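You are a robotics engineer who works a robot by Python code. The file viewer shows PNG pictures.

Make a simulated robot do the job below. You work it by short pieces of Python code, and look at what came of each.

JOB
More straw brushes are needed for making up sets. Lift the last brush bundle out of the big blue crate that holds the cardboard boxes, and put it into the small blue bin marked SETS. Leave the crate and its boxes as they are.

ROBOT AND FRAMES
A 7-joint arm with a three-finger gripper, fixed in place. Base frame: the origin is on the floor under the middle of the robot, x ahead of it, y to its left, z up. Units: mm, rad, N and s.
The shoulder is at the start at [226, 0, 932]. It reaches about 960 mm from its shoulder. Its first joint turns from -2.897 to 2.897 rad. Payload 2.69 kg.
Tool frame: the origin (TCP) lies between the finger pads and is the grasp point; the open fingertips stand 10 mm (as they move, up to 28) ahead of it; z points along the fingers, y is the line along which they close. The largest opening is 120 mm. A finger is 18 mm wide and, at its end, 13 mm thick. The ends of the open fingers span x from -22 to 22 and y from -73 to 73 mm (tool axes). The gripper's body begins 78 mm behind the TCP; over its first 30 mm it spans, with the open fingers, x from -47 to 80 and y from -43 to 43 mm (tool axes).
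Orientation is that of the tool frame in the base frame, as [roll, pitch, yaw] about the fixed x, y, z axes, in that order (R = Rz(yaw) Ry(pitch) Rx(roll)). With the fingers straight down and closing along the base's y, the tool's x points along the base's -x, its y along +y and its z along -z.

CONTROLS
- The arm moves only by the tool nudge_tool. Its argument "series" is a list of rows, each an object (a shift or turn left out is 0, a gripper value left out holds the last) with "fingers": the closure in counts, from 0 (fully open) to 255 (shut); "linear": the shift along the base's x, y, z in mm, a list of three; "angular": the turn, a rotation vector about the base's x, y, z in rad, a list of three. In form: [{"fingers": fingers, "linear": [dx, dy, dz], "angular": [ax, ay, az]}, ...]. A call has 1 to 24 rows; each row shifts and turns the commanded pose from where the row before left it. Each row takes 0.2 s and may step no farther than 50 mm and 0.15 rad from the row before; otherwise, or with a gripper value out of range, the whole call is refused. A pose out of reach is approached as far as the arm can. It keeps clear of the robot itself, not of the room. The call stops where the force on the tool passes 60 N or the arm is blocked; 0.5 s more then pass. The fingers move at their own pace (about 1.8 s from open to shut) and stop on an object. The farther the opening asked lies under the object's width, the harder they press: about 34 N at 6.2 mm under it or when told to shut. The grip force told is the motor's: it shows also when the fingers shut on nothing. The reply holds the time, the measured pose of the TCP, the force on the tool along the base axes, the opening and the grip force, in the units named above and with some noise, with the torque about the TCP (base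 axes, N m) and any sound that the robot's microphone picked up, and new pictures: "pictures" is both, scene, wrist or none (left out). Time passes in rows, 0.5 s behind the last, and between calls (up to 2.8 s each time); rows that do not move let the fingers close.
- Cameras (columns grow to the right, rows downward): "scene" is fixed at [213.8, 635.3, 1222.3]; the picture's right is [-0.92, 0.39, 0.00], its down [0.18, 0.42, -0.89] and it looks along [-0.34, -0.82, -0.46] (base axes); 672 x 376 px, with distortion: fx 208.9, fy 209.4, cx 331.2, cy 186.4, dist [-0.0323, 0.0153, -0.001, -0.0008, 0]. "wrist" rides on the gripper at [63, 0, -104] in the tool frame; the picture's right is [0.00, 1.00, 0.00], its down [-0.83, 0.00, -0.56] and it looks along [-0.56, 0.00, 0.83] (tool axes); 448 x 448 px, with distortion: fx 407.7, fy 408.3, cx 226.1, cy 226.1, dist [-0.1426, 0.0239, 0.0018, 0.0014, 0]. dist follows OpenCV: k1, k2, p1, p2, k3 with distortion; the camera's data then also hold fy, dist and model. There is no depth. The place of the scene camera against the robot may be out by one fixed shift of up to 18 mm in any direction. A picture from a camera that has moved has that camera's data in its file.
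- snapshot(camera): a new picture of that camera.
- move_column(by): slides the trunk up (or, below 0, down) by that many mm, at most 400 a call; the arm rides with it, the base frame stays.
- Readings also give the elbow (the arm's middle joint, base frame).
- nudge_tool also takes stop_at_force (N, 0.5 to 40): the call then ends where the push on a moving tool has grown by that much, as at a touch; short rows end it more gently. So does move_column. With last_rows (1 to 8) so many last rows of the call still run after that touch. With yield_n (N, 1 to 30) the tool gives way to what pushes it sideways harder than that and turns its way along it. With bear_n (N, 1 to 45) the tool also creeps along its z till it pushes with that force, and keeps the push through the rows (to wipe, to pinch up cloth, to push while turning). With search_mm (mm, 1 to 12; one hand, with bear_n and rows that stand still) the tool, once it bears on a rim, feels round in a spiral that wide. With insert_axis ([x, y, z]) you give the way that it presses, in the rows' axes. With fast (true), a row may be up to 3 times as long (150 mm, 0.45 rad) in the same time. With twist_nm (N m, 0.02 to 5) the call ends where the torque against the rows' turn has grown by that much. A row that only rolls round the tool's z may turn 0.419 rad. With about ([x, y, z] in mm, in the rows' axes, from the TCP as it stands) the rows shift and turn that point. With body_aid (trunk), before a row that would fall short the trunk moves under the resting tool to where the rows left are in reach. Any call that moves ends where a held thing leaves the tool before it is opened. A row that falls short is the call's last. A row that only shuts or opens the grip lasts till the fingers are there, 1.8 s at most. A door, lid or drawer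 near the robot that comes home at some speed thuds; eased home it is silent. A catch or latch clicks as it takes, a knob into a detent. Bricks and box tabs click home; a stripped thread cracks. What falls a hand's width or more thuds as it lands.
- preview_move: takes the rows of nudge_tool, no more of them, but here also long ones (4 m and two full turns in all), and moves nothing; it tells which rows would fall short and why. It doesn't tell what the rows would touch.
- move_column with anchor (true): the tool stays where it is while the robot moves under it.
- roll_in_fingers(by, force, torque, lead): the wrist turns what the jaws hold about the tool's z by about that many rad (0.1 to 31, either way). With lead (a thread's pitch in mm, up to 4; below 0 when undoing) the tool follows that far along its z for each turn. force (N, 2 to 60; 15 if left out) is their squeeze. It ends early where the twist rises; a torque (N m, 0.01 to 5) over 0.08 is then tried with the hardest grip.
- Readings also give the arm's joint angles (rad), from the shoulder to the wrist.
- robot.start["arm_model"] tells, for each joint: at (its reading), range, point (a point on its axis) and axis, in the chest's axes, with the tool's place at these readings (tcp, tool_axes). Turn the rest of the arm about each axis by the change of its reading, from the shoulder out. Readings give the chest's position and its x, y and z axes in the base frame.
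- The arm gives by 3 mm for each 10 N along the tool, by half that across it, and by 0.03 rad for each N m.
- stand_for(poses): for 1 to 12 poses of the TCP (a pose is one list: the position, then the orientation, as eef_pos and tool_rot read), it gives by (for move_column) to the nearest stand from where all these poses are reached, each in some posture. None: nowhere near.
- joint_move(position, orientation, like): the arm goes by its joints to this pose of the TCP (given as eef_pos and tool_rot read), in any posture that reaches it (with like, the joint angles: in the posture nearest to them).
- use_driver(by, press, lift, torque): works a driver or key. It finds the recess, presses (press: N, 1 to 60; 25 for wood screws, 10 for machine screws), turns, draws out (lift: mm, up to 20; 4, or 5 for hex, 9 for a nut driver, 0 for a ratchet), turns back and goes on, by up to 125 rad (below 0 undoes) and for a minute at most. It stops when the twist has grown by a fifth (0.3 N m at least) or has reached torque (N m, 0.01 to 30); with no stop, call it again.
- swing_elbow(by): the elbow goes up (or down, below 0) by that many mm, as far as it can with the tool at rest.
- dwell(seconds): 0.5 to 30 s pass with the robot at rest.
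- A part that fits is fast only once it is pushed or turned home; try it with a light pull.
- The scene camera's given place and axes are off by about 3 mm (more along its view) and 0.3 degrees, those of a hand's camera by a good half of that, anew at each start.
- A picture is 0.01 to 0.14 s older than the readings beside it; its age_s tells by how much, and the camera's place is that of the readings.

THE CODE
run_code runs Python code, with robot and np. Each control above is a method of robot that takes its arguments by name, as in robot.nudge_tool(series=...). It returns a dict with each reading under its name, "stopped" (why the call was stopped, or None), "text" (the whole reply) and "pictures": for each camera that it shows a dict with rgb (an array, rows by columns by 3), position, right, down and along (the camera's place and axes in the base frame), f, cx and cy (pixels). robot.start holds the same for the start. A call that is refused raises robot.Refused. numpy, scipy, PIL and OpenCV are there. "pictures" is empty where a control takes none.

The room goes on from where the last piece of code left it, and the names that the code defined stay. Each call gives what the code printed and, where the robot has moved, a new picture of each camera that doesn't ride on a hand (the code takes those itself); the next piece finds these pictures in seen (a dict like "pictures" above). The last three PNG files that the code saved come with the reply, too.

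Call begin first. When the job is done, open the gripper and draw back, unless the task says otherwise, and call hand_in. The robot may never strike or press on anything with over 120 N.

Request:
begin()

```text
The code runs in /workdir/runs/start0.
clock: 0.0
eef_pos: [217.7, -360.1, 1088.7]
tool_rot: [-3.14, -0.001, 3.141]
wrist_force: [-0.3, -0.2, -0.3]
torque: [-0.03, 0.0, -0.02]
width: 120.3
grip_force: 0.1
joint angles: [0.499, 2.161, 0.937, 1.681, 0.836, 2.011, 0.592]
elbow: [462.0, -160.8, 1148.6]
trunk travel left (down, up): [-509.0, 105.0]
chest position: [125.8, -0.0, 932.3]
chest axes: [[1.0, 0.0002, 0.0], [-0.0002, 1.0, 0.0], [0.0, 0.0, 1.0]]
at 0 s; pictures: scene
```

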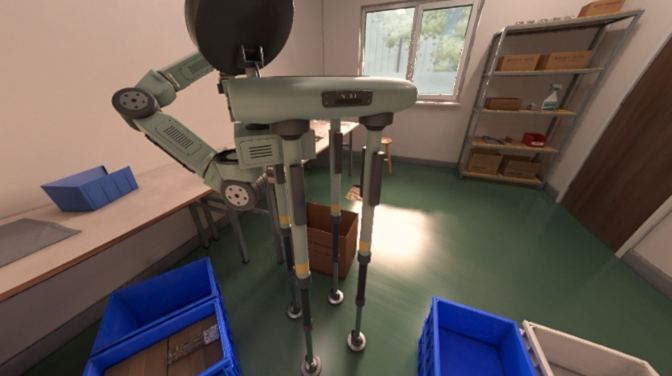

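```python
from PIL import Image
import cv2
print(robot.start.keys())
print(robot.start['arm_model'])
print(robot.start['text'])
for k,v in robot.start['pictures'].items():
    print(k,{a:b for a,b in v.items() if a!='rgb'})
s=robot.start['pictures']['scene']['rgb']
Image.fromarray(s).resize((1680,940),Image.LANCZOS).save('s.png')
r=robot.snapshot(camera='wrist')
print(r.keys())
w=r['pictures']['wrist']
print({a:b for a,b in w.items() if a!='rgb'})
Image.fromarray(w['rgb']).resize((896,896),Image.LANCZOS).save('w.png')
```

```text
dict_keys(['stopped', 'text', 'clock', 'eef_pos', 'tool_rot', 'wrist_force', 'torque', 'width', 'grip_force', 'joint angles', 'elbow', 'trunk travel left (down, up)', 'chest position', 'chest axes', 'pictures', 'arm_model'])
{'at': [0.49969, 2.16002, 0.93777, 1.68058, 0.83584, 2.00992, 0.59079], 'range': [[-2.86234, 2.86234], [-1.15192, 2.16421], [-2.56563, 2.56563], [0.03491, 2.56563], [-2.86234, 2.86234], [-2.00713, 2.00713], [-3.00197, 3.00197]], 'point': [[100.0, 0.0, 100.0], [100.0, 0.0, 0.0], [178.8, -43.0, 60.0], [338.9, -162.8, 217.4], [275.4, -236.9, 288.1], [91.6, -360.1, 392.8], [91.4, -360.2, 322.8]], 'axis': [[0.0, 0.0, -1.0], [-0.4792, -0.8777, 0.0], [0.7297, -0.3984, 0.5557], [0.1098, -0.7339, -0.6703], [-0.7508, -0.5032, 0.4279], [0.5568, -0.8306, 0.0003], [-0.0023, -0.0019, -1.0]], 'slides': [False, False, False, False, False, False, False], 'tcp': [91.0, -360.5, 157.5], 'tool_axes': [[-1.0, 0.0002, 0.0023], [0.0002, 1.0, -0.0019], [-0.0023, -0.0019, -1.0]]}
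clock: 0.0
eef_pos: [217.7, -360.1, 1088.7]
tool_rot: [-3.14, -0.001, 3.141]
wrist_force: [-0.3, -0.2, -0.3]
torque: [-0.03, 0.0, -0.02]
width: 120.3
grip_force: 0.1
joint angles: [0.499, 2.161, 0.937, 1.681, 0.836, 2.011, 0.592]
elbow: [462.0, -160.8, 1148.6]
trunk travel left (down, up): [-509.0, 105.0]
chest position: [125.8, -0.0, 932.3]
chest axes: [[1.0, 0.0002, 0.0], [-0.0002, 1.0, 0.0], [0.0, 0.0, 1.0]]
scene {'position': array([ 213.8,  635.3, 1222.3]), 'right': array([-0.9228,  0.3852,  0.    ]), 'down': array([ 0.1765,  0.4229, -0.8888]), 'along': array([-0.3424, -0.8203, -0.4582]), 'f': 208.9, 'cx': 331.2, 'cy': 186.4, 'fy': 209.4, 'dist': array([-0.0323,  0.0153, -0.001 , -0.0008,  0.    ]), 'model': 'radial', 'age_s': 0.108}
wrist {'position': array([ 155.1, -360.4, 1194.3]), 'right': array([-0.0029,  1.    , -0.0018]), 'down': array([0.832 , 0.0035, 0.5548]), 'along': array([ 5.548e-01,  1.000e-04, -8.320e-01]), 'f': 407.7, 'cx': 226.1, 'cy': 226.1, 'fy': 408.3, 'dist': array([-0.1426,  0.0239,  0.0018,  0.0014,  0.    ]), 'model': 'radial', 'age_s': 0.022}
dict_keys(['stopped', 'text', 'taken', 'pictures'])
{'position': array([ 155.1, -360.4, 1194.3]), 'right': array([-0.0029,  1.    , -0.0018]), 'down': array([0.832 , 0.0035, 0.5548]), 'along': array([ 5.548e-01,  1.000e-04, -8.320e-01]), 'f': 407.7, 'cx': 226.1, 'cy': 226.1, 'fy': 408.3, 'dist': array([-0.1426,  0.0239,  0.0018,  0.0014,  0.    ]), 'model': 'radial', 'age_s': 0.022}
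at 0 s; pictures: s.png, w.png
```

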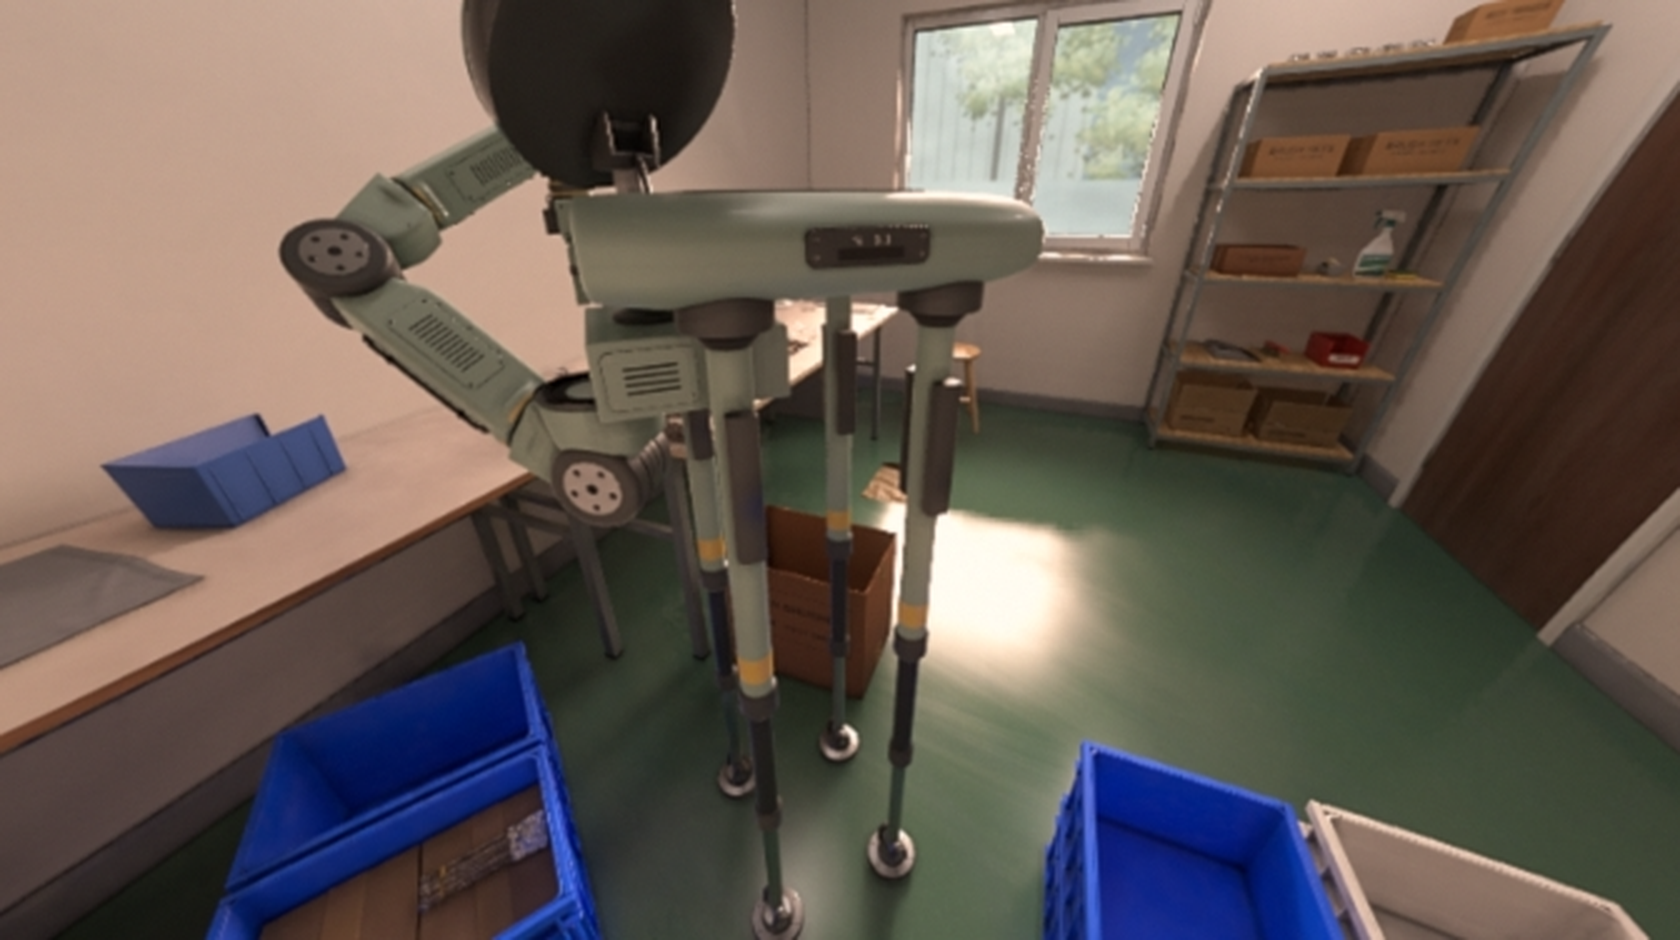

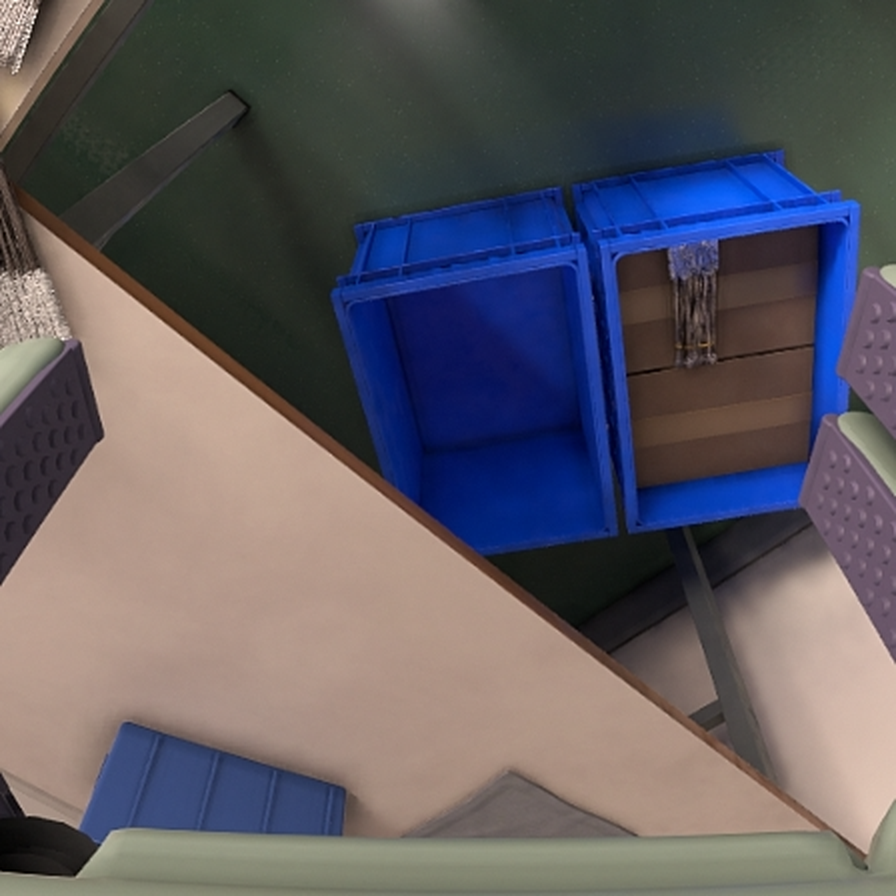

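```python
from scipy.spatial.transform import Rotation as Rot
np.set_printoptions(precision=3,suppress=True,linewidth=160)
def K(c): return np.array([[c['f'],0,c['cx']],[0,c['fy'],c['cy']],[0,0,1.]])
def ray(c,u,v):
    p=cv2.undistortPointsIter(np.array([[[u,v]]],float),K(c),np.array(c['dist'],float),None,None,(cv2.TERM_CRITERIA_COUNT|cv2.TERM_CRITERIA_EPS,100,1e-9))[0,0]
    d=np.array(c['along'])+p[0]*np.array(c['right'])+p[1]*np.array(c['down'])
    return np.array(c['position'],float),d/np.linalg.norm(d)
def atz(c,u,v,z):
    o,d=ray(c,u,v); return o+d*(z-o[2])/d[2]
def tri(obs):
    A=np.zeros((3,3));b=np.zeros(3);rs=[]
    for c,u,v in obs:
        o,d=ray(c,u,v);M=np.eye(3)-np.outer(d,d);A+=M;b+=M@o;rs.append((o,M))
    p=np.linalg.solve(A,b)
    return p,[round(float(np.linalg.norm(M@(p-o))),1) for o,M in rs]
def proj(c,P):
    P=np.atleast_2d(np.array(P,float))-np.array(c['position'])
    Q=np.stack([P@np.array(c['right']),P@np.array(c['down']),P@np.array(c['along'])],1)
    return cv2.projectPoints(Q,np.zeros(3),np.zeros(3),K(c),np.array(c['dist'],float))[0][:,0]
def save(c,name,sc=2,box=None):
    im=Image.fromarray(c['rgb'])
    if box: im=im.crop(box)
    im.resize((int(im.width*sc),int(im.height*sc)),Image.LANCZOS).save(name)
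S0=robot.start['pictures']['scene'];W0=w
def s_(u,v): return (S0,u/2.5-.3,v/2.5-.3)
def w_(u,v,c=None): return (c or W0,u/2-.25,v/2-.25)
print('empty crate near -y corner',tri([s_(523,645),w_(334,292)]))
print('empty crate near +y corner',tri([s_(548,742),w_(583,245)]))
print('box crate near -y corner',tri([s_(548,752),w_(598,240)]))
print('box crate far -y corner',tri([s_(220,903),w_(628,533)]))
print('bristles',tri([s_(528,836),w_(693,258)]))
print('tail',tri([s_(421,892),w_(697,365)]))
print('bin',tri([s_(323,417),w_(127,722)]),tri([s_(197,467),w_(347,789)]),tri([s_(237,524),w_(347,789)]))
print('cloth',tri([s_(203,578),w_(510,770)]))
```

```text
empty crate near -y corner (array([ 547.294, -508.378,  252.097]), [2.2, 2.2])
empty crate near +y corner (array([ 481.545, -204.399,  249.7  ]), [2.4, 2.4])
box crate near -y corner (array([ 479.814, -185.571,  242.82 ]), [0.0, 0.0])
box crate far -y corner (array([920.945, -99.328, 258.217]), [0.4, 0.4])
bristles (array([514.635, -53.417, 204.068]), [0.3, 0.3])
tail (array([668.285, -24.693, 206.578]), [0.9, 0.9])
bin (array([ 745.712, -635.81 ,  803.032]), [46.8, 46.8]) (array([ 850.762, -455.609,  793.92 ]), [48.5, 48.5]) (array([ 881.627, -465.99 ,  716.167]), [0.5, 0.5])
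cloth (array([ 852.678, -302.81 ,  711.587]), [0.0, 0.0])
at 0 s; pictures: none, as the robot has not moved
```

```python
for p in [(20,197),(200,340),(400,505),(600,655),(850,850)]:
    print('table edge',atz(*w_(*p),712))
for p in [(598,240),(858,203),(628,533),(334,292),(583,245),(617,537)]:
    print('rim',atz(*w_(*p),250))
for p in [(127,722),(347,789),(345,835),(80,830)]:
    print('bin',atz(*w_(*p),712))
for p in [(0,745),(250,612),(530,478)]:
    print('table edge scene',atz(*s_(*p),712))
for p in [(237,524),(345,468),(157,527)]:
    print('bin scene',atz(*s_(*p),712))
print('leg',atz(*w_(235,105),0),atz(*s_(613,655),0),atz(*s_(700,655),0))
for p in [(737,780),(838,745),(890,855),(778,915),(860,697),(770,680)]:
    print('feet',atz(*s_(*p),0))
```

```text
table edge [ 287.358 -629.078  712.   ]
table edge [ 387.673 -528.064  712.   ]
table edge [ 523.537 -399.399  712.   ]
table edge [ 685.719 -232.61   712.   ]
table edge [1029.198  103.423  712.   ]
rim [ 477.364 -186.891  250.   ]
rim [420.923 126.421 250.   ]
rim [928.124 -96.998 250.   ]
rim [ 545.819 -508.442  250.   ]
rim [ 483.938 -204.489  250.   ]
rim [ 935.838 -112.76   250.   ]
bin [ 787.926 -672.556  712.   ]
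bin [ 887.062 -466.792  712.   ]
bin [ 974.963 -476.132  712.   ]
bin [ 989.381 -780.761  712.   ]
table edge scene [865.732 -26.67  712.   ]
table edge scene [ 748.988 -179.711  712.   ]
table edge scene [ 420.449 -468.13   712.   ]
bin scene [ 887.94  -475.983  712.   ]
bin scene [ 795.192 -671.447  712.   ]
bin scene [1006.825 -515.844  712.   ]
leg [ 361.5   -670.543    0.   ] [ 379.621 -659.59     0.   ] [ 135.763 -560.041    0.   ]
feet [ 125.712 -140.506   -0.   ]
feet [-131.731 -131.026    0.   ]
feet [-132.586  141.824    0.   ]
feet [116.905 150.404   0.   ]
feet [-245.211 -239.351    0.   ]
feet [ -32.47  -390.648    0.   ]
at 0 s; pictures: none, as the robot has not moved
```

```python
AM=robot.start['arm_model']
state={'r':robot.start}
def Rof(r): return Rot.from_euler('xyz',r['tool_rot'])
def fk(q,chest):
    pts=[np.array(p,float) for p in AM['point']]+[np.array(AM['tcp'],float)]
    ax=[np.array(a,float) for a in AM['axis']]
    T=np.array(AM['tool_axes']).T
    for i in range(7):
        R=Rot.from_rotvec(ax[i]/np.linalg.norm(ax[i])*(q[i]-AM['at'][i])).as_matrix()
        for j in range(i+1,8): pts[j]=pts[i]+R@(pts[j]-pts[i])
        for j in range(i+1,7): ax[j]=R@ax[j]
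        T=R@T
    return np.array(pts)+np.array(chest),T
def show(r):
    print({k:r.get(k) for k in ['stopped','eef_pos','tool_rot','wrist_force','width','grip_force','joint angles','elbow','chest position']})
    for l in r['text'].split('\n'):
        if not l.startswith(('clock','eef_pos','tool_rot','wrist_force','torque','width','grip_force','joint angles','elbow','trunk travel','chest')): print('  >',l)
def rows_to(p,R=None,step=35,astep=0.1,fingers=None,r=None):
    r=r or state['r']
    d=np.array(p,float)-np.array(r['eef_pos'])
    a=np.zeros(3) if R is None else (R*Rof(r).inv()).as_rotvec()
    n=max(1,int(np.ceil(max(np.linalg.norm(d)/step,np.linalg.norm(a)/astep))))
    row={'linear':(d/n).tolist(),'angular':(a/n).tolist()}
    if fingers is not None: row['fingers']=fingers
    return [dict(row) for _ in range(n)]
def go(p,R=None,step=35,astep=0.1,fingers=None,**kw):
    rows=rows_to(p,R,step,astep,fingers)
    while rows:
        r=robot.nudge_tool(series=rows[:24],**kw);rows=rows[24:];state['r']=r
        if r['stopped']: break
    show(r);return r
def prev(p,R=None):
    r=robot.preview_move(series=rows_to(p,R,step=50,astep=0.15)[:24]);print(r['text']);return r
def down(head,tilt=0):
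    # head: heading (deg) in which the camera looks; tilt: fingers lean toward the heading
    return Rot.from_euler('z',head,degrees=True)*Rot.from_euler('y',-tilt,degrees=True)*Rot.from_euler('xyz',[np.pi,0,np.pi])
def snap(name=None,sc=2):
    c=robot.snapshot(camera='wrist')['pictures']['wrist']
    if name: save(c,name,sc)
    return c
prev([300,-420,1060],down(-50,10))
prev([450,-600,1000],down(-10,10))
prev([550,-750,950],down(30,20))
```

```text
every row is in reach
every row is in reach
would fall short: row 8, 9, 10, 11 (row 8: joint 6 at its end (1 is at the shoulder); short by 33.0 mm and 0.035 rad; no clear posture reaches the last pose from here; with body_aid the robot looks for a place from which the rows are in reach)
at 0 s; pictures: scene
```

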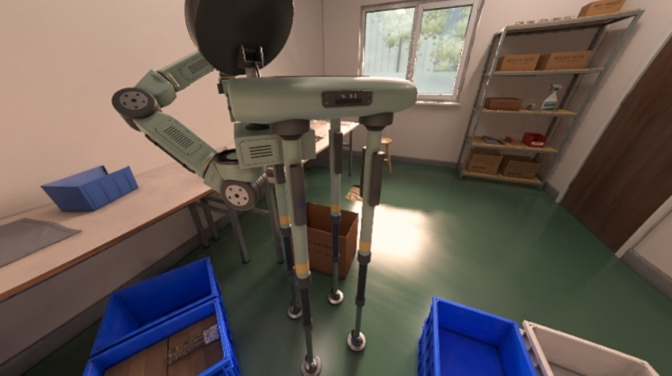

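```python
r=go([300,-420,1060],down(-50,10))
W1=snap('w1.png')
r=go([450,-600,1020],down(-15,15))
W2=snap('w2.png')
```

```text
{'stopped': None, 'eef_pos': [299.8, -421.6, 1060.9], 'tool_rot': [-3.137, 0.173, 2.265], 'wrist_force': [1.1, -0.9, 0.7], 'width': 120.3, 'grip_force': 0.1, 'joint angles': [0.454, 2.053, 0.979, 1.679, 1.152, 2.014, 1.672], 'elbow': [492.1, -161.8, 1116.0], 'chest position': [125.8, -0.0, 932.2]}
  > joints allow a turn about the tool's z of: [1.222, -4.712]
{'stopped': None, 'eef_pos': [449.1, -598.7, 1020.1], 'tool_rot': [3.135, 0.259, 2.882], 'wrist_force': [-0.1, 0.2, 0.2], 'width': 120.3, 'grip_force': 0.1, 'joint angles': [0.815, 2.051, 1.461, 0.853, 1.538, 1.93, 1.744], 'elbow': [420.9, -255.1, 1100.4], 'chest position': [125.8, 0.2, 932.2]}
  > joints allow a turn about the tool's z of: [1.222, -4.712]
at 4 s; pictures: scene, w1.png, w2.png
```

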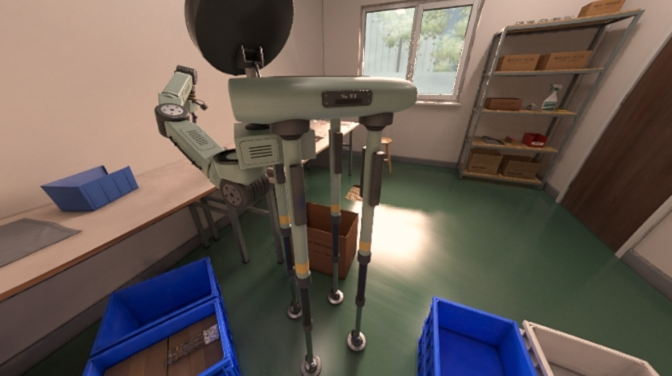

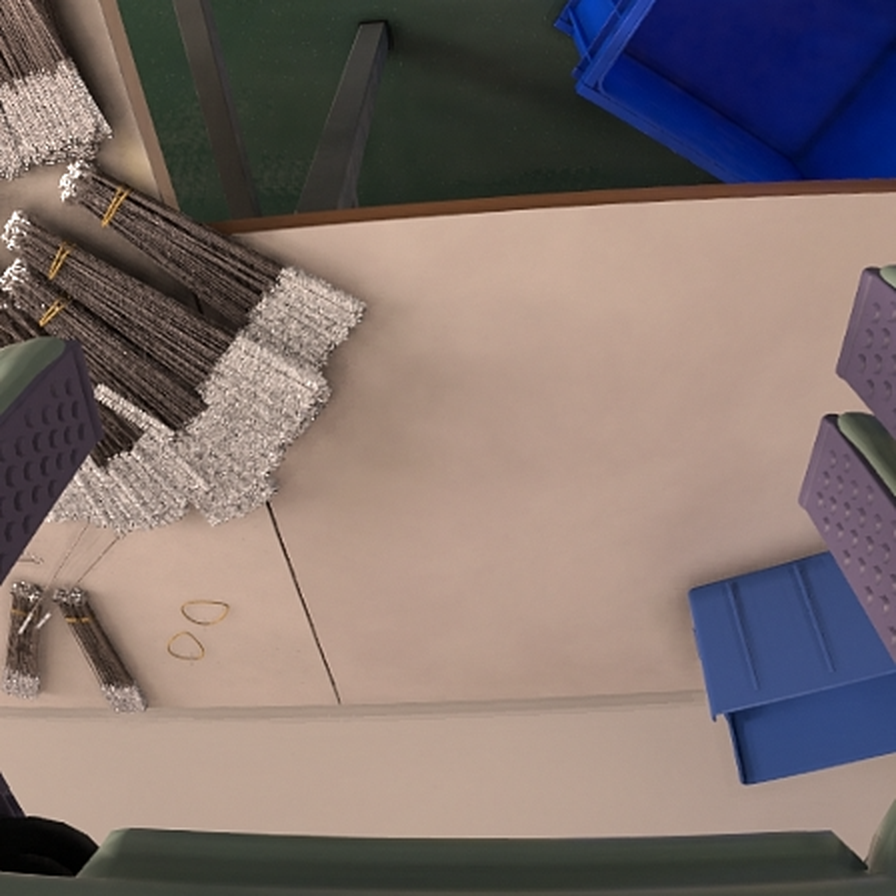

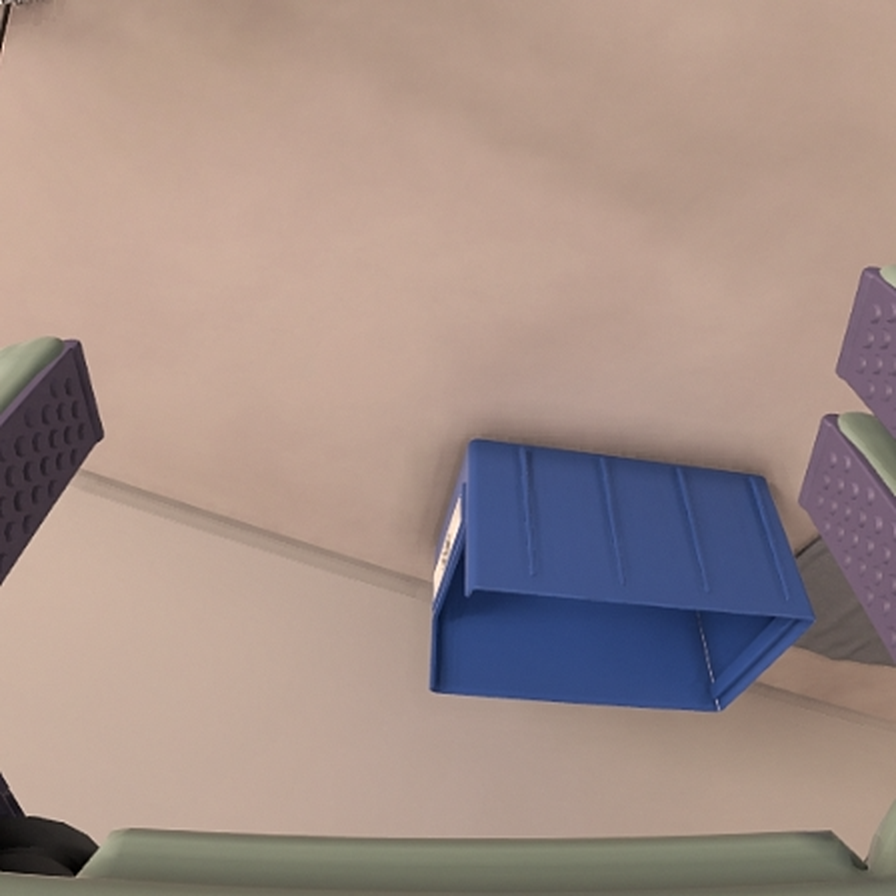

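```python
print('front near top',tri([w_(713,719,W1),w_(468,594,W2),s_(323,417)]))
print('front far top',tri([w_(743,783,W1),w_(431,691,W2),s_(259,415)]))
print('back near top',tri([w_(814,617,W2),s_(197,467)]))
print('back far top',tri([w_(720,711,W2),s_(104,466)]))
print('front near bottom',tri([w_(690,590,W1),w_(471,440,W2),w_(127,722)]))
print('back near bottom',tri([w_(764,477,W2),w_(347,789),s_(237,524)]))
print('wall',atz(*w_(100,485,W2),712),atz(*w_(400,585,W2),712),atz(*w_(850,715,W2),712),atz(*w_(200,715,W1),712))
for p,h,t in [([480,-780,900],10,20),([500,-800,900],20,25),([450,-800,950],15,30),([520,-760,880],20,20)]:
    prev(p,down(h,t))
```

```text
front near top (array([ 796.713, -680.786,  831.415]), [5.2, 3.0, 5.7])
front far top (array([ 920.287, -738.466,  833.796]), [4.2, 3.1, 6.4])
back near top (array([ 882.136, -459.226,  834.439]), [2.5, 2.5])
back far top (array([1018.122, -521.885,  834.333]), [3.7, 3.7])
front near bottom (array([ 786.406, -671.486,  714.86 ]), [2.2, 0.9, 1.4])
back near bottom (array([ 880.481, -464.977,  716.56 ]), [1.0, 0.9, 0.9])
wall [ 765.778 -965.882  712.   ] [ 960.502 -778.63   712.   ] [1399.031 -332.798  712.   ] [  563.845 -1177.642   712.   ]
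would fall short: row 2, 3, 4, 5 (row 2: the arm is stretched; short by 21.0 mm and 0.035 rad; no clear posture reaches the last pose from here; with body_aid the robot looks for a place from which the rows are in reach)
would fall short: row 2, 3, 4, 5 (row 2: the arm is stretched; short by 36.0 mm and 0.087 rad; no clear posture reaches the last pose from here; with body_aid the robot looks for a place from which the rows are in reach)
would fall short: row 2, 3, 4, 5 (row 2: the arm is stretched; short by 31.0 mm and 0.087 rad; no clear posture reaches the last pose from here; with body_aid the robot looks for a place from which the rows are in reach)
would fall short: row 2, 3, 4, 5 (row 2: the arm is stretched; short by 19.0 mm and 0.052 rad; no clear posture reaches the last pose from here; with body_aid the robot looks for a place from which the rows are in reach)
at 4 s; pictures: scene
```

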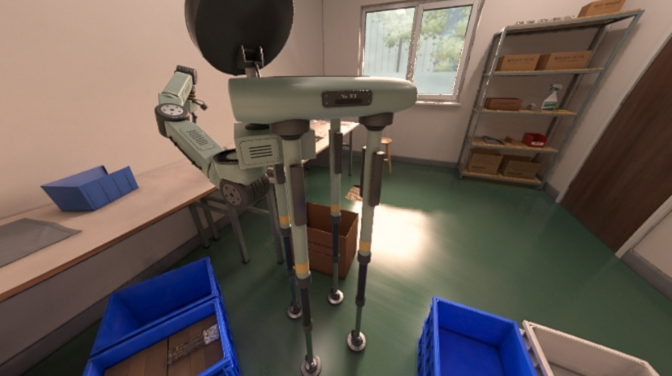

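```python
def campose(p,R):
    M=R.as_matrix()
    c=dict(W0);c['position']=np.array(p)+M@np.array([63,0,-104.]);c['right']=M@np.array([0,1.,0]);c['down']=M@np.array([-.832,0,-.555]);c['along']=M@np.array([-.555,0,.832]);return c
def Rzx(z,xhint):
    z=np.array(z,float);z/=np.linalg.norm(z);x=np.array(xhint,float);x-=z*(x@z);x/=np.linalg.norm(x)
    return Rot.from_matrix(np.stack([x,np.cross(z,x),z],1))
lab=np.array([852,-703,750.])
for wr,z in [([480,-640,1090],[.45,-.45,-.75]),([450,-650,1090],[.45,-.5,-.7]),([430,-660,1080],[.5,-.5,-.65])]:
    z=np.array(z)/np.linalg.norm(z);p=np.array(wr)+235*z
    R=Rzx(z,-(lab-p))
    c=campose(p,R);print(p,R.as_euler('xyz'),c['position'],proj(c,lab))
    prev(p,R)
```

```text
[ 587.511 -747.511  910.814] [-2.439  0.043 -2.407] [ 493.225 -742.123  987.404] [[226.109 276.473]]
every row is in reach
[ 558.928 -771.031  920.556] [-2.377 -0.035 -2.372] [ 465.483 -761.26   997.742] [[226.122 306.565]]
every row is in reach
[ 552.336 -782.336  920.963] [-2.316 -0.056 -2.305] [ 456.069 -774.906  994.871] [[226.122 305.621]]
every row is in reach
at 4 s; pictures: scene
```

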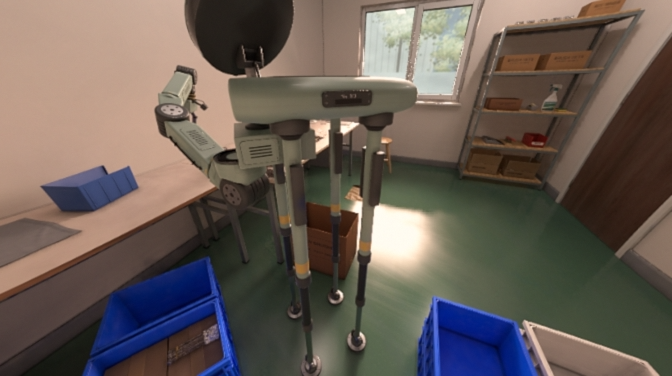

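```python
z=np.array([.45,-.45,-.75]);z/=np.linalg.norm(z);p=np.array([480,-640,1090])+235*z
r=go(p,Rzx(z,-(lab-p)),step=25,astep=0.08)
W3=snap('w3.png')
```

```text
{'stopped': None, 'eef_pos': [588.1, -747.9, 910.1], 'tool_rot': [-2.439, 0.047, -2.399], 'wrist_force': [-0.1, -0.4, 0.1], 'width': 120.3, 'grip_force': 0.2, 'joint angles': [0.873, 1.813, 1.592, 0.628, 1.89, 1.232, 0.864], 'elbow': [423.8, -291.9, 1017.1], 'chest position': [125.9, -0.0, 932.2]}
  > joints allow a turn about the tool's z of: [2.094, -3.84]
at 8 s; pictures: scene, w3.png
```

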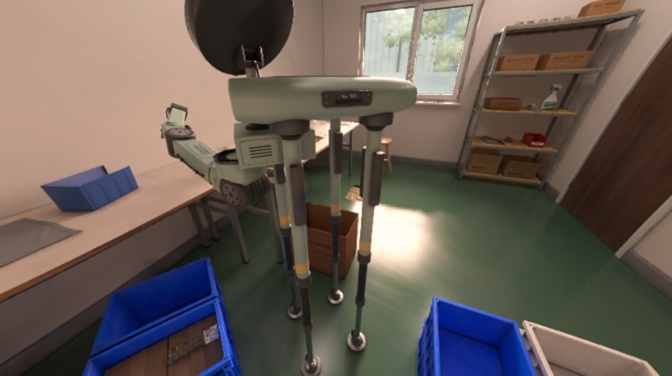

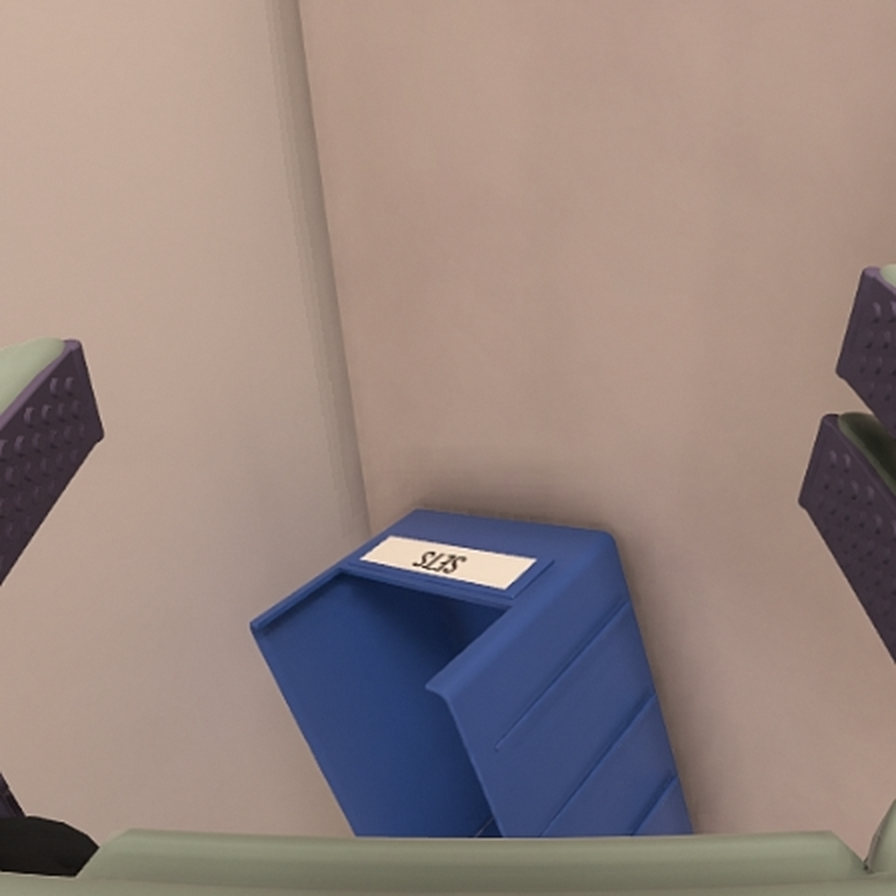

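```python
print('front near top',tri([w_(713,719,W1),w_(468,594,W2),w_(428,687,W3)]))
print('front far top',tri([w_(743,783,W1),w_(431,691,W2),w_(251,627,W3)]))
print('front near bottom',tri([w_(690,590,W1),w_(471,440,W2),w_(612,532,W3)]))
print('front far bottom',atz(*w_(416,510,W3),714))
hd=np.radians(-40);t=np.radians(60)
zo=np.array([np.cos(hd)*np.sin(t),np.sin(hd)*np.sin(t),-np.cos(t)])
p=np.array([226+690*np.cos(hd),690*np.sin(hd),1110])+235*zo
R=Rzx(zo,[0,0,1]);print(p,campose(p,R)['position'],proj(campose(p,R),[[905,-600,714],[797,-681,833],[920,-738,833],[882,-459,833],[1018,-522,833]]))
print((Rof(state['r']).inv()*R).as_rotvec())
prev(p,R)
```

```text
front near top (array([ 781.621, -674.821,  843.337]), [1.1, 0.4, 0.7])
front far top (array([ 904.619, -731.597,  844.272]), [0.8, 0.6, 1.0])
front near bottom (array([ 779.689, -668.978,  719.697]), [2.9, 1.2, 2.9])
front far bottom [ 912.055 -728.508  714.   ]
[ 910.473 -574.341  992.5  ] [ 865.608 -536.695 1099.06 ] [[250.964 340.966]
 [457.933 349.153]
 [377.586 181.066]
 [106.944 485.099]
 [ 73.953 256.461]]
[ 0.328  0.216 -1.673]
every row is in reach
at 8 s; pictures: scene
```

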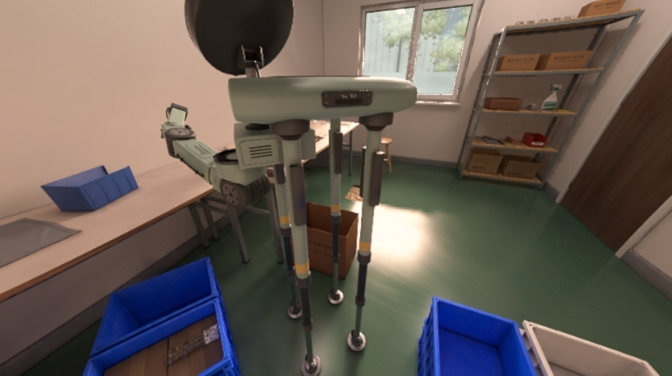

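```python
r=go(np.array(state['r']['eef_pos'])+[0,50,70],None,step=25)
t=np.radians(58)
zo=np.array([np.cos(hd)*np.sin(t),np.sin(hd)*np.sin(t),-np.cos(t)])
p=np.array([226+630*np.cos(hd),630*np.sin(hd),1150])+235*zo
R=Rzx(zo,[0,0,1]);print(p);prev(p,R)
r=go(p,R,step=25,astep=0.08)
W4=snap('w4.png')
```

```text
{'stopped': None, 'eef_pos': [587.4, -697.0, 979.9], 'tool_rot': [-2.434, 0.047, -2.404], 'wrist_force': [-0.4, -0.5, -0.1], 'width': 120.3, 'grip_force': 0.2, 'joint angles': [0.693, 1.932, 1.531, 0.892, 1.833, 1.342, 0.801], 'elbow': [461.9, -243.8, 1061.1], 'chest position': [125.8, -0.1, 932.1]}
  > joints allow a turn about the tool's z of: [2.094, -3.84]
[ 861.274 -533.058 1025.469]
every row is in reach
{'stopped': None, 'eef_pos': [858.0, -533.5, 1026.8], 'tool_rot': [3.129, -1.013, -0.687], 'wrist_force': [-0.6, 0.1, -0.1], 'width': 120.3, 'grip_force': 0.0, 'joint angles': [0.19, 1.799, 1.279, 0.998, 2.042, 1.051, -0.579], 'elbow': [558.2, -97.9, 1019.1], 'chest position': [126.4, 0.5, 929.4]}
  > joints allow a turn about the tool's z of: [3.665, -2.793]
at 14 s; pictures: scene, w4.png
```

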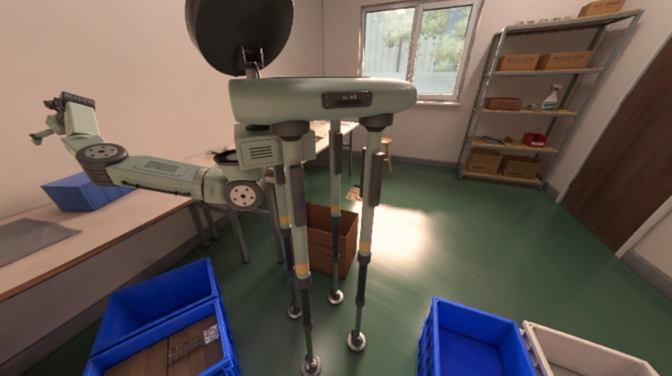

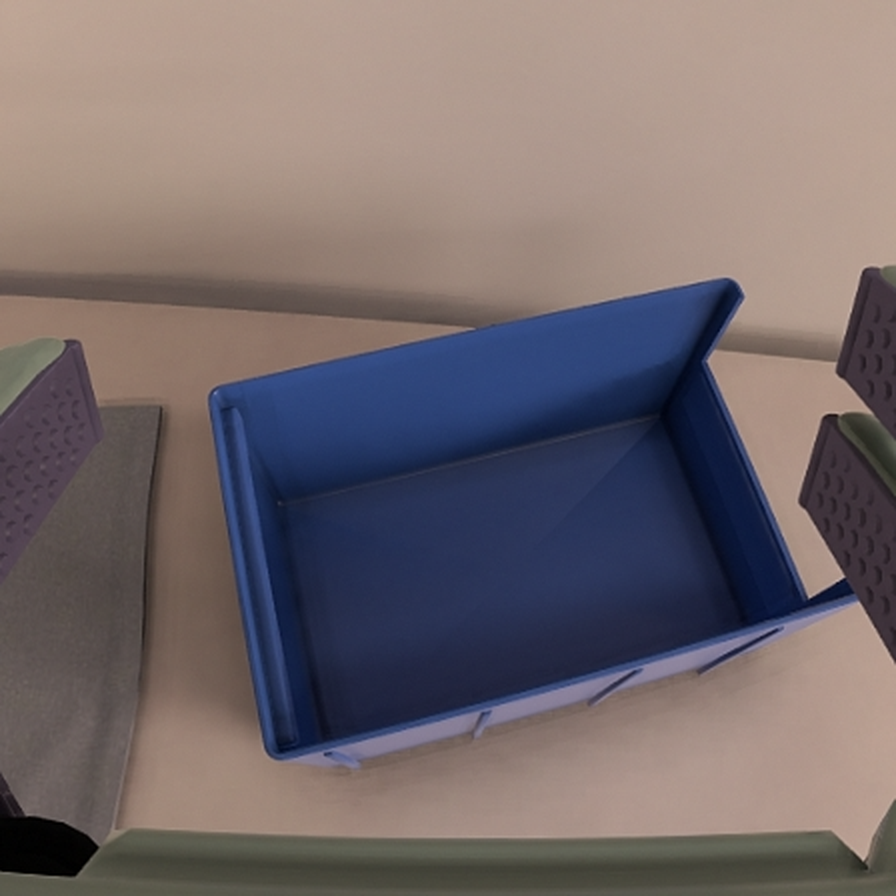

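```python
print('front far top',tri([w_(743,783,W1),w_(431,691,W2),w_(251,627,W3),w_(732,279,W4)]))
print('back near top',tri([w_(814,617,W2),w_(270,760,W4)]))
print('back far top',tri([w_(720,711,W2),w_(208,390,W4)]))
for p in [(732,279),(208,390),(270,760),(855,600),(560,688)]: print('rim',atz(*w_(*p,W4),843))
for p in [(279,503),(660,415),(320,738),(750,622)]: print('floor',atz(*w_(*p,W4),722))
for p in [(232,407),(243,410),(282,745),(297,742)]: print('ledge',atz(*w_(*p,W4),830))
print('wall',atz(*w_(100,298,W4),720),atz(*w_(830,360,W4),720))
for p in [(20,197),(400,505),(850,850)]:
    print('table edge',atz(*w_(*p),720))
prev([600,-250,950],down(180-20,-20))
```

```text
front far top (array([ 902.985, -731.451,  845.119]), [1.1, 0.3, 1.2, 0.9])
back near top (array([ 869.407, -461.749,  843.773]), [0.7, 0.7])
back far top (array([1002.847, -523.595,  844.609]), [0.1, 0.1])
rim [ 903.526 -734.351  843.   ]
rim [1003.894 -523.842  843.   ]
rim [ 869.422 -460.937  843.   ]
rim [ 774.008 -661.39   843.   ]
rim [ 824.208 -554.13   843.   ]
floor [ 996.156 -527.435  722.   ]
floor [ 901.153 -726.202  722.   ]
floor [ 883.389 -471.596  722.   ]
floor [ 785.987 -676.614  722.   ]
ledge [ 998.423 -528.613  830.   ]
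ledge [ 994.168 -531.467  830.   ]
ledge [ 873.191 -465.859  830.   ]
ledge [ 870.629 -470.741  830.   ]
wall [1183.818 -517.15   720.   ] [ 860.035 -837.855  720.   ]
table edge [ 285.165 -624.621  720.   ]
table edge [ 517.426 -398.753  720.   ]
table edge [1014.7    95.73  720.  ]
every row is in reach
at 14 s; pictures: scene
```

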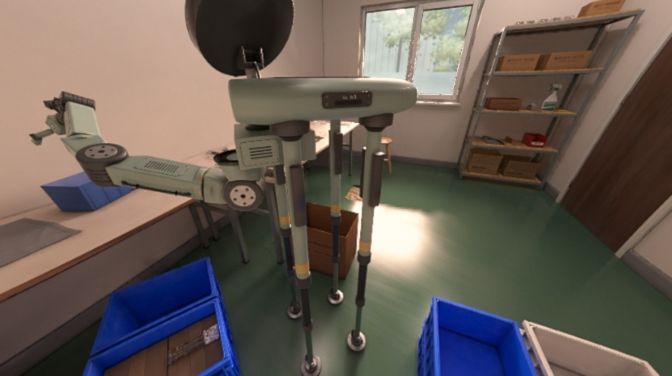

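```python
r=go([600,-250,950],down(160,-20),step=30,astep=0.08)
prev([600,-40,850],down(185,-10))
r=go([600,-40,850],down(185,-10),step=30,astep=0.08)
W5=snap('w5.png')
prev([640,-30,500],down(190,-5))
```

```text
{'stopped': None, 'eef_pos': [603.2, -248.8, 950.0], 'tool_rot': [-3.14, -0.353, -0.354], 'wrist_force': [0.8, 0.2, -0.3], 'width': 120.3, 'grip_force': 0.0, 'joint angles': [-0.463, 1.89, 1.087, 2.014, 1.41, 1.747, -1.269], 'elbow': [539.7, 119.5, 1060.5], 'chest position': [125.6, -0.4, 931.7]}
  > joints allow a turn about the tool's z of: [4.189, -1.745]
every row is in reach
{'stopped': None, 'eef_pos': [599.8, -40.9, 849.2], 'tool_rot': [3.135, -0.171, 0.086], 'wrist_force': [-0.1, -0.3, 1.0], 'width': 120.3, 'grip_force': 0.1, 'joint angles': [-1.056, 1.78, 1.199, 2.269, 1.337, 1.669, -1.347], 'elbow': [426.9, 287.7, 1018.4], 'chest position': [125.4, -0.5, 932.1]}
  > joints allow a turn about the tool's z of: [4.363, -1.745]
every row is in reach
at 19 s; pictures: scene, w5.png
```

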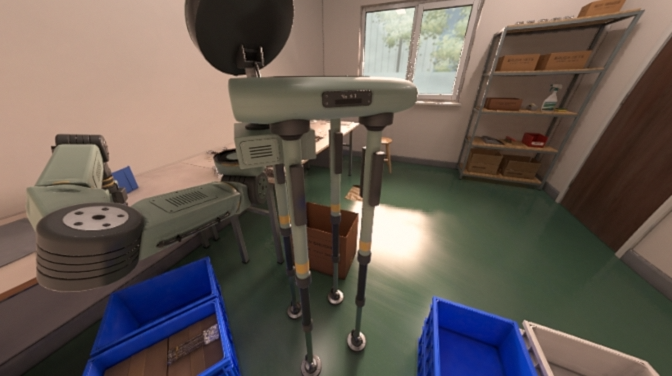

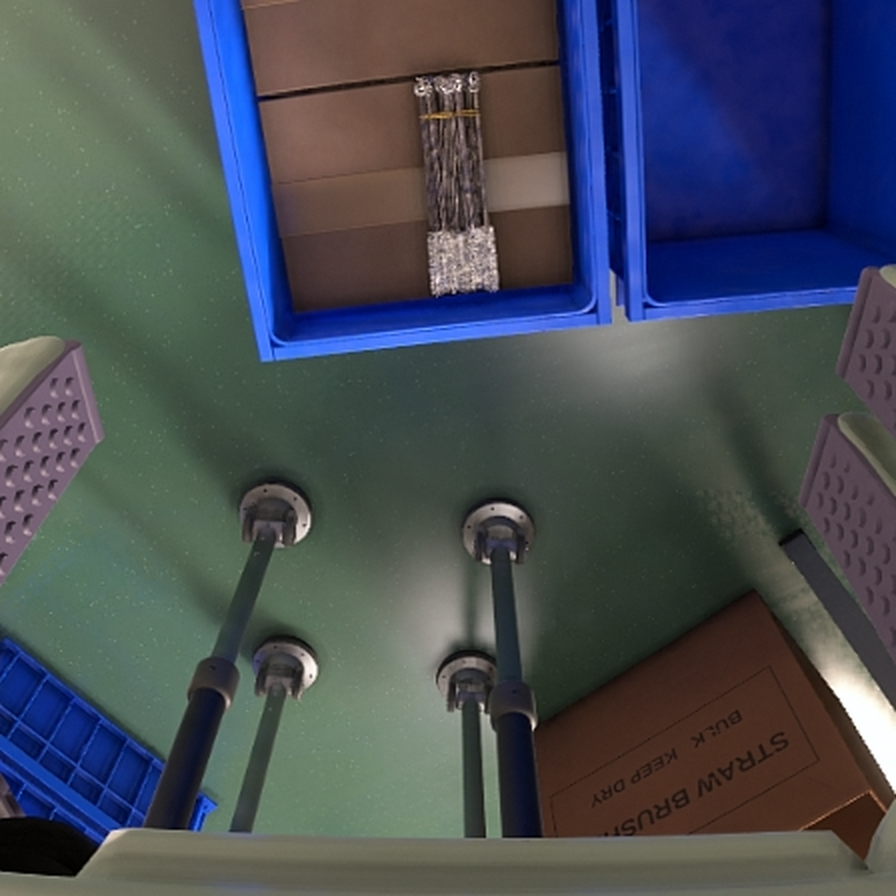

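```python
r=go([640,-30,620],down(190,-10),step=30,astep=0.08)
W6=snap('w6.png')
r=go([680,-20,420],down(190,-5),step=30,astep=0.08)
W7=snap('w7.png')
```

```text
{'stopped': None, 'eef_pos': [639.4, -30.1, 619.5], 'tool_rot': [-3.129, -0.175, 0.175], 'wrist_force': [0.3, -0.2, 0.1], 'width': 120.3, 'grip_force': 0.1, 'joint angles': [-0.998, 1.513, 1.796, 2.211, 1.93, 1.41, -1.436], 'elbow': [450.9, 281.6, 909.1], 'chest position': [125.3, -0.0, 939.0]}
  > joints allow a turn about the tool's z of: [4.538, -1.92]
{'stopped': None, 'eef_pos': [679.1, -18.7, 420.3], 'tool_rot': [3.137, -0.086, 0.175], 'wrist_force': [0.4, 0.3, 0.0], 'width': 120.3, 'grip_force': 0.0, 'joint angles': [-0.892, 1.251, 2.053, 1.752, 2.087, 1.15, -1.232], 'elbow': [460.3, 242.8, 802.6], 'chest position': [127.0, -0.5, 932.2]}
  > joints allow a turn about the tool's z of: [4.363, -2.443]
at 23 s; pictures: scene, w6.png, w7.png
```

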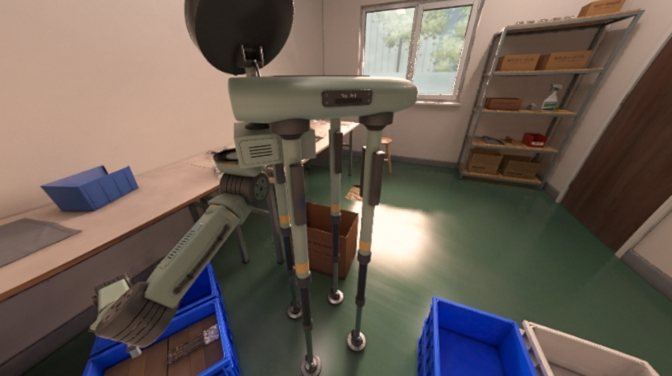

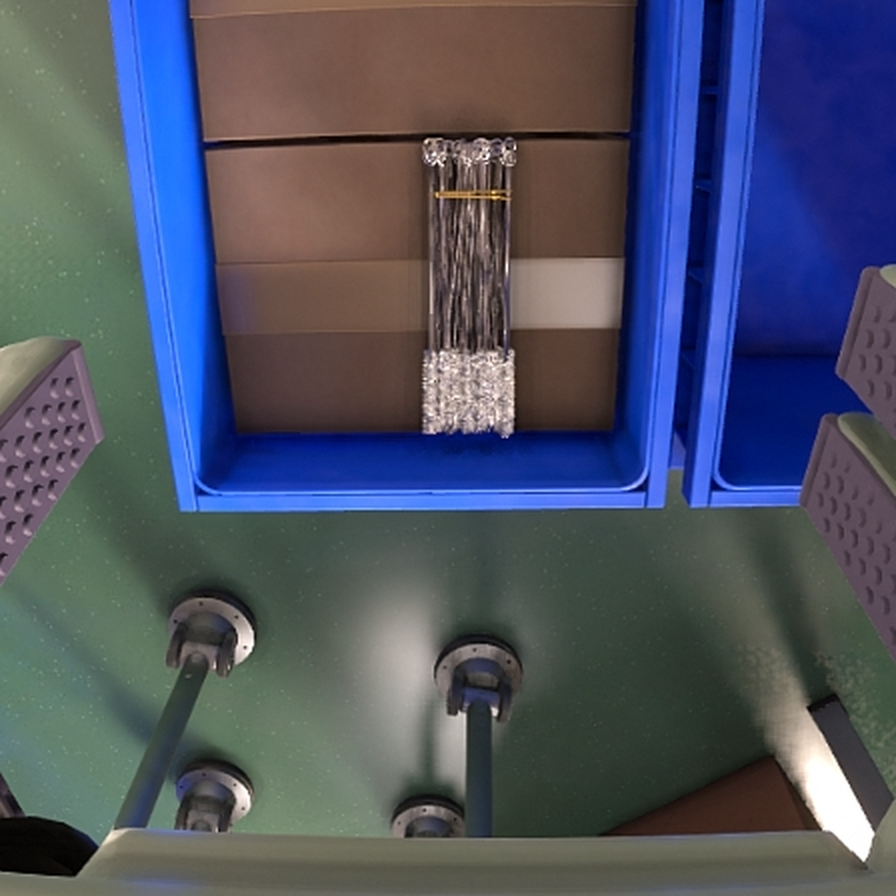

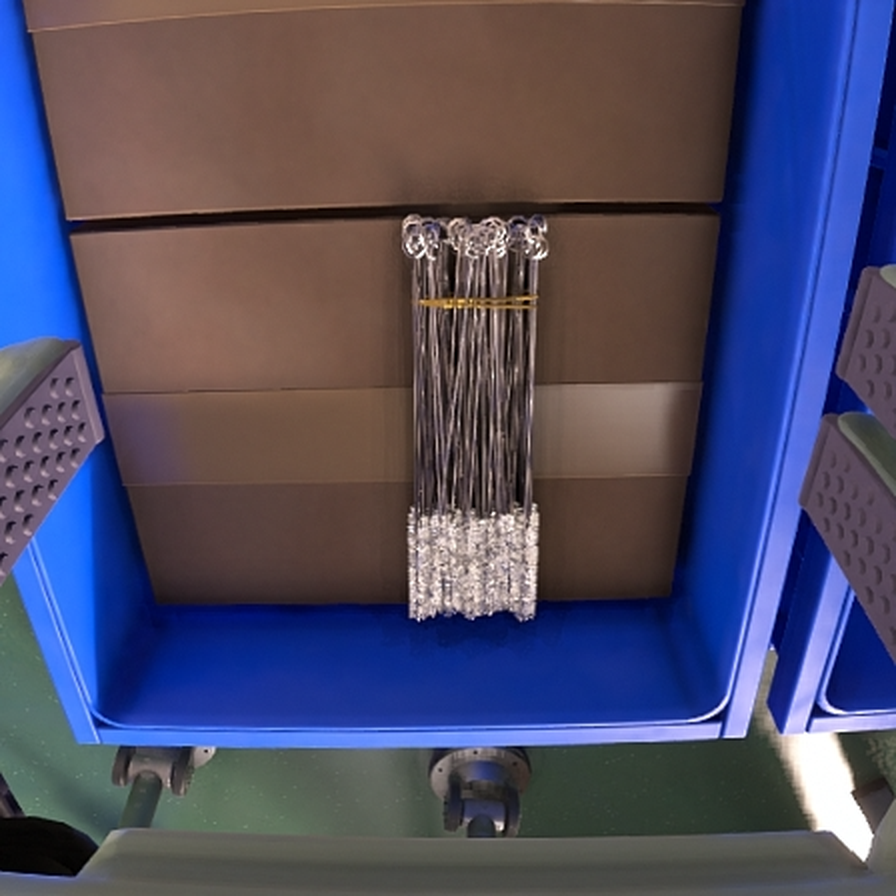

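```python
r=go([660,70,380],Rot.from_euler('x',-18,degrees=True)*down(190,-5),step=25,astep=0.08)
W8=snap('w8.png')
r=go([690,-100,380],Rot.from_euler('x',15,degrees=True)*down(190,-5),step=25,astep=0.08)
W9=snap('w9.png')
```

```text
{'stopped': None, 'eef_pos': [660.3, 70.1, 381.4], 'tool_rot': [2.832, -0.035, 0.19], 'wrist_force': [-0.1, 0.5, 0.3], 'width': 120.3, 'grip_force': 0.1, 'joint angles': [-1.22, 1.196, 2.112, 1.632, 1.787, 0.86, -0.679], 'elbow': [366.1, 297.8, 784.8], 'chest position': [127.1, -0.6, 932.1]}
  > joints allow a turn about the tool's z of: [3.665, -2.793]
{'stopped': None, 'eef_pos': [690.6, -102.4, 377.1], 'tool_rot': [-2.88, -0.131, 0.154], 'wrist_force': [0.4, 0.7, -0.5], 'width': 120.3, 'grip_force': 0.1, 'joint angles': [-0.471, 1.157, 2.03, 1.487, 2.173, 1.354, -1.445], 'elbow': [527.1, 117.2, 774.2], 'chest position': [127.1, -0.4, 932.1]}
  > joints allow a turn about the tool's z of: [4.538, -1.92]
at 26 s; pictures: scene, w8.png, w9.png
```

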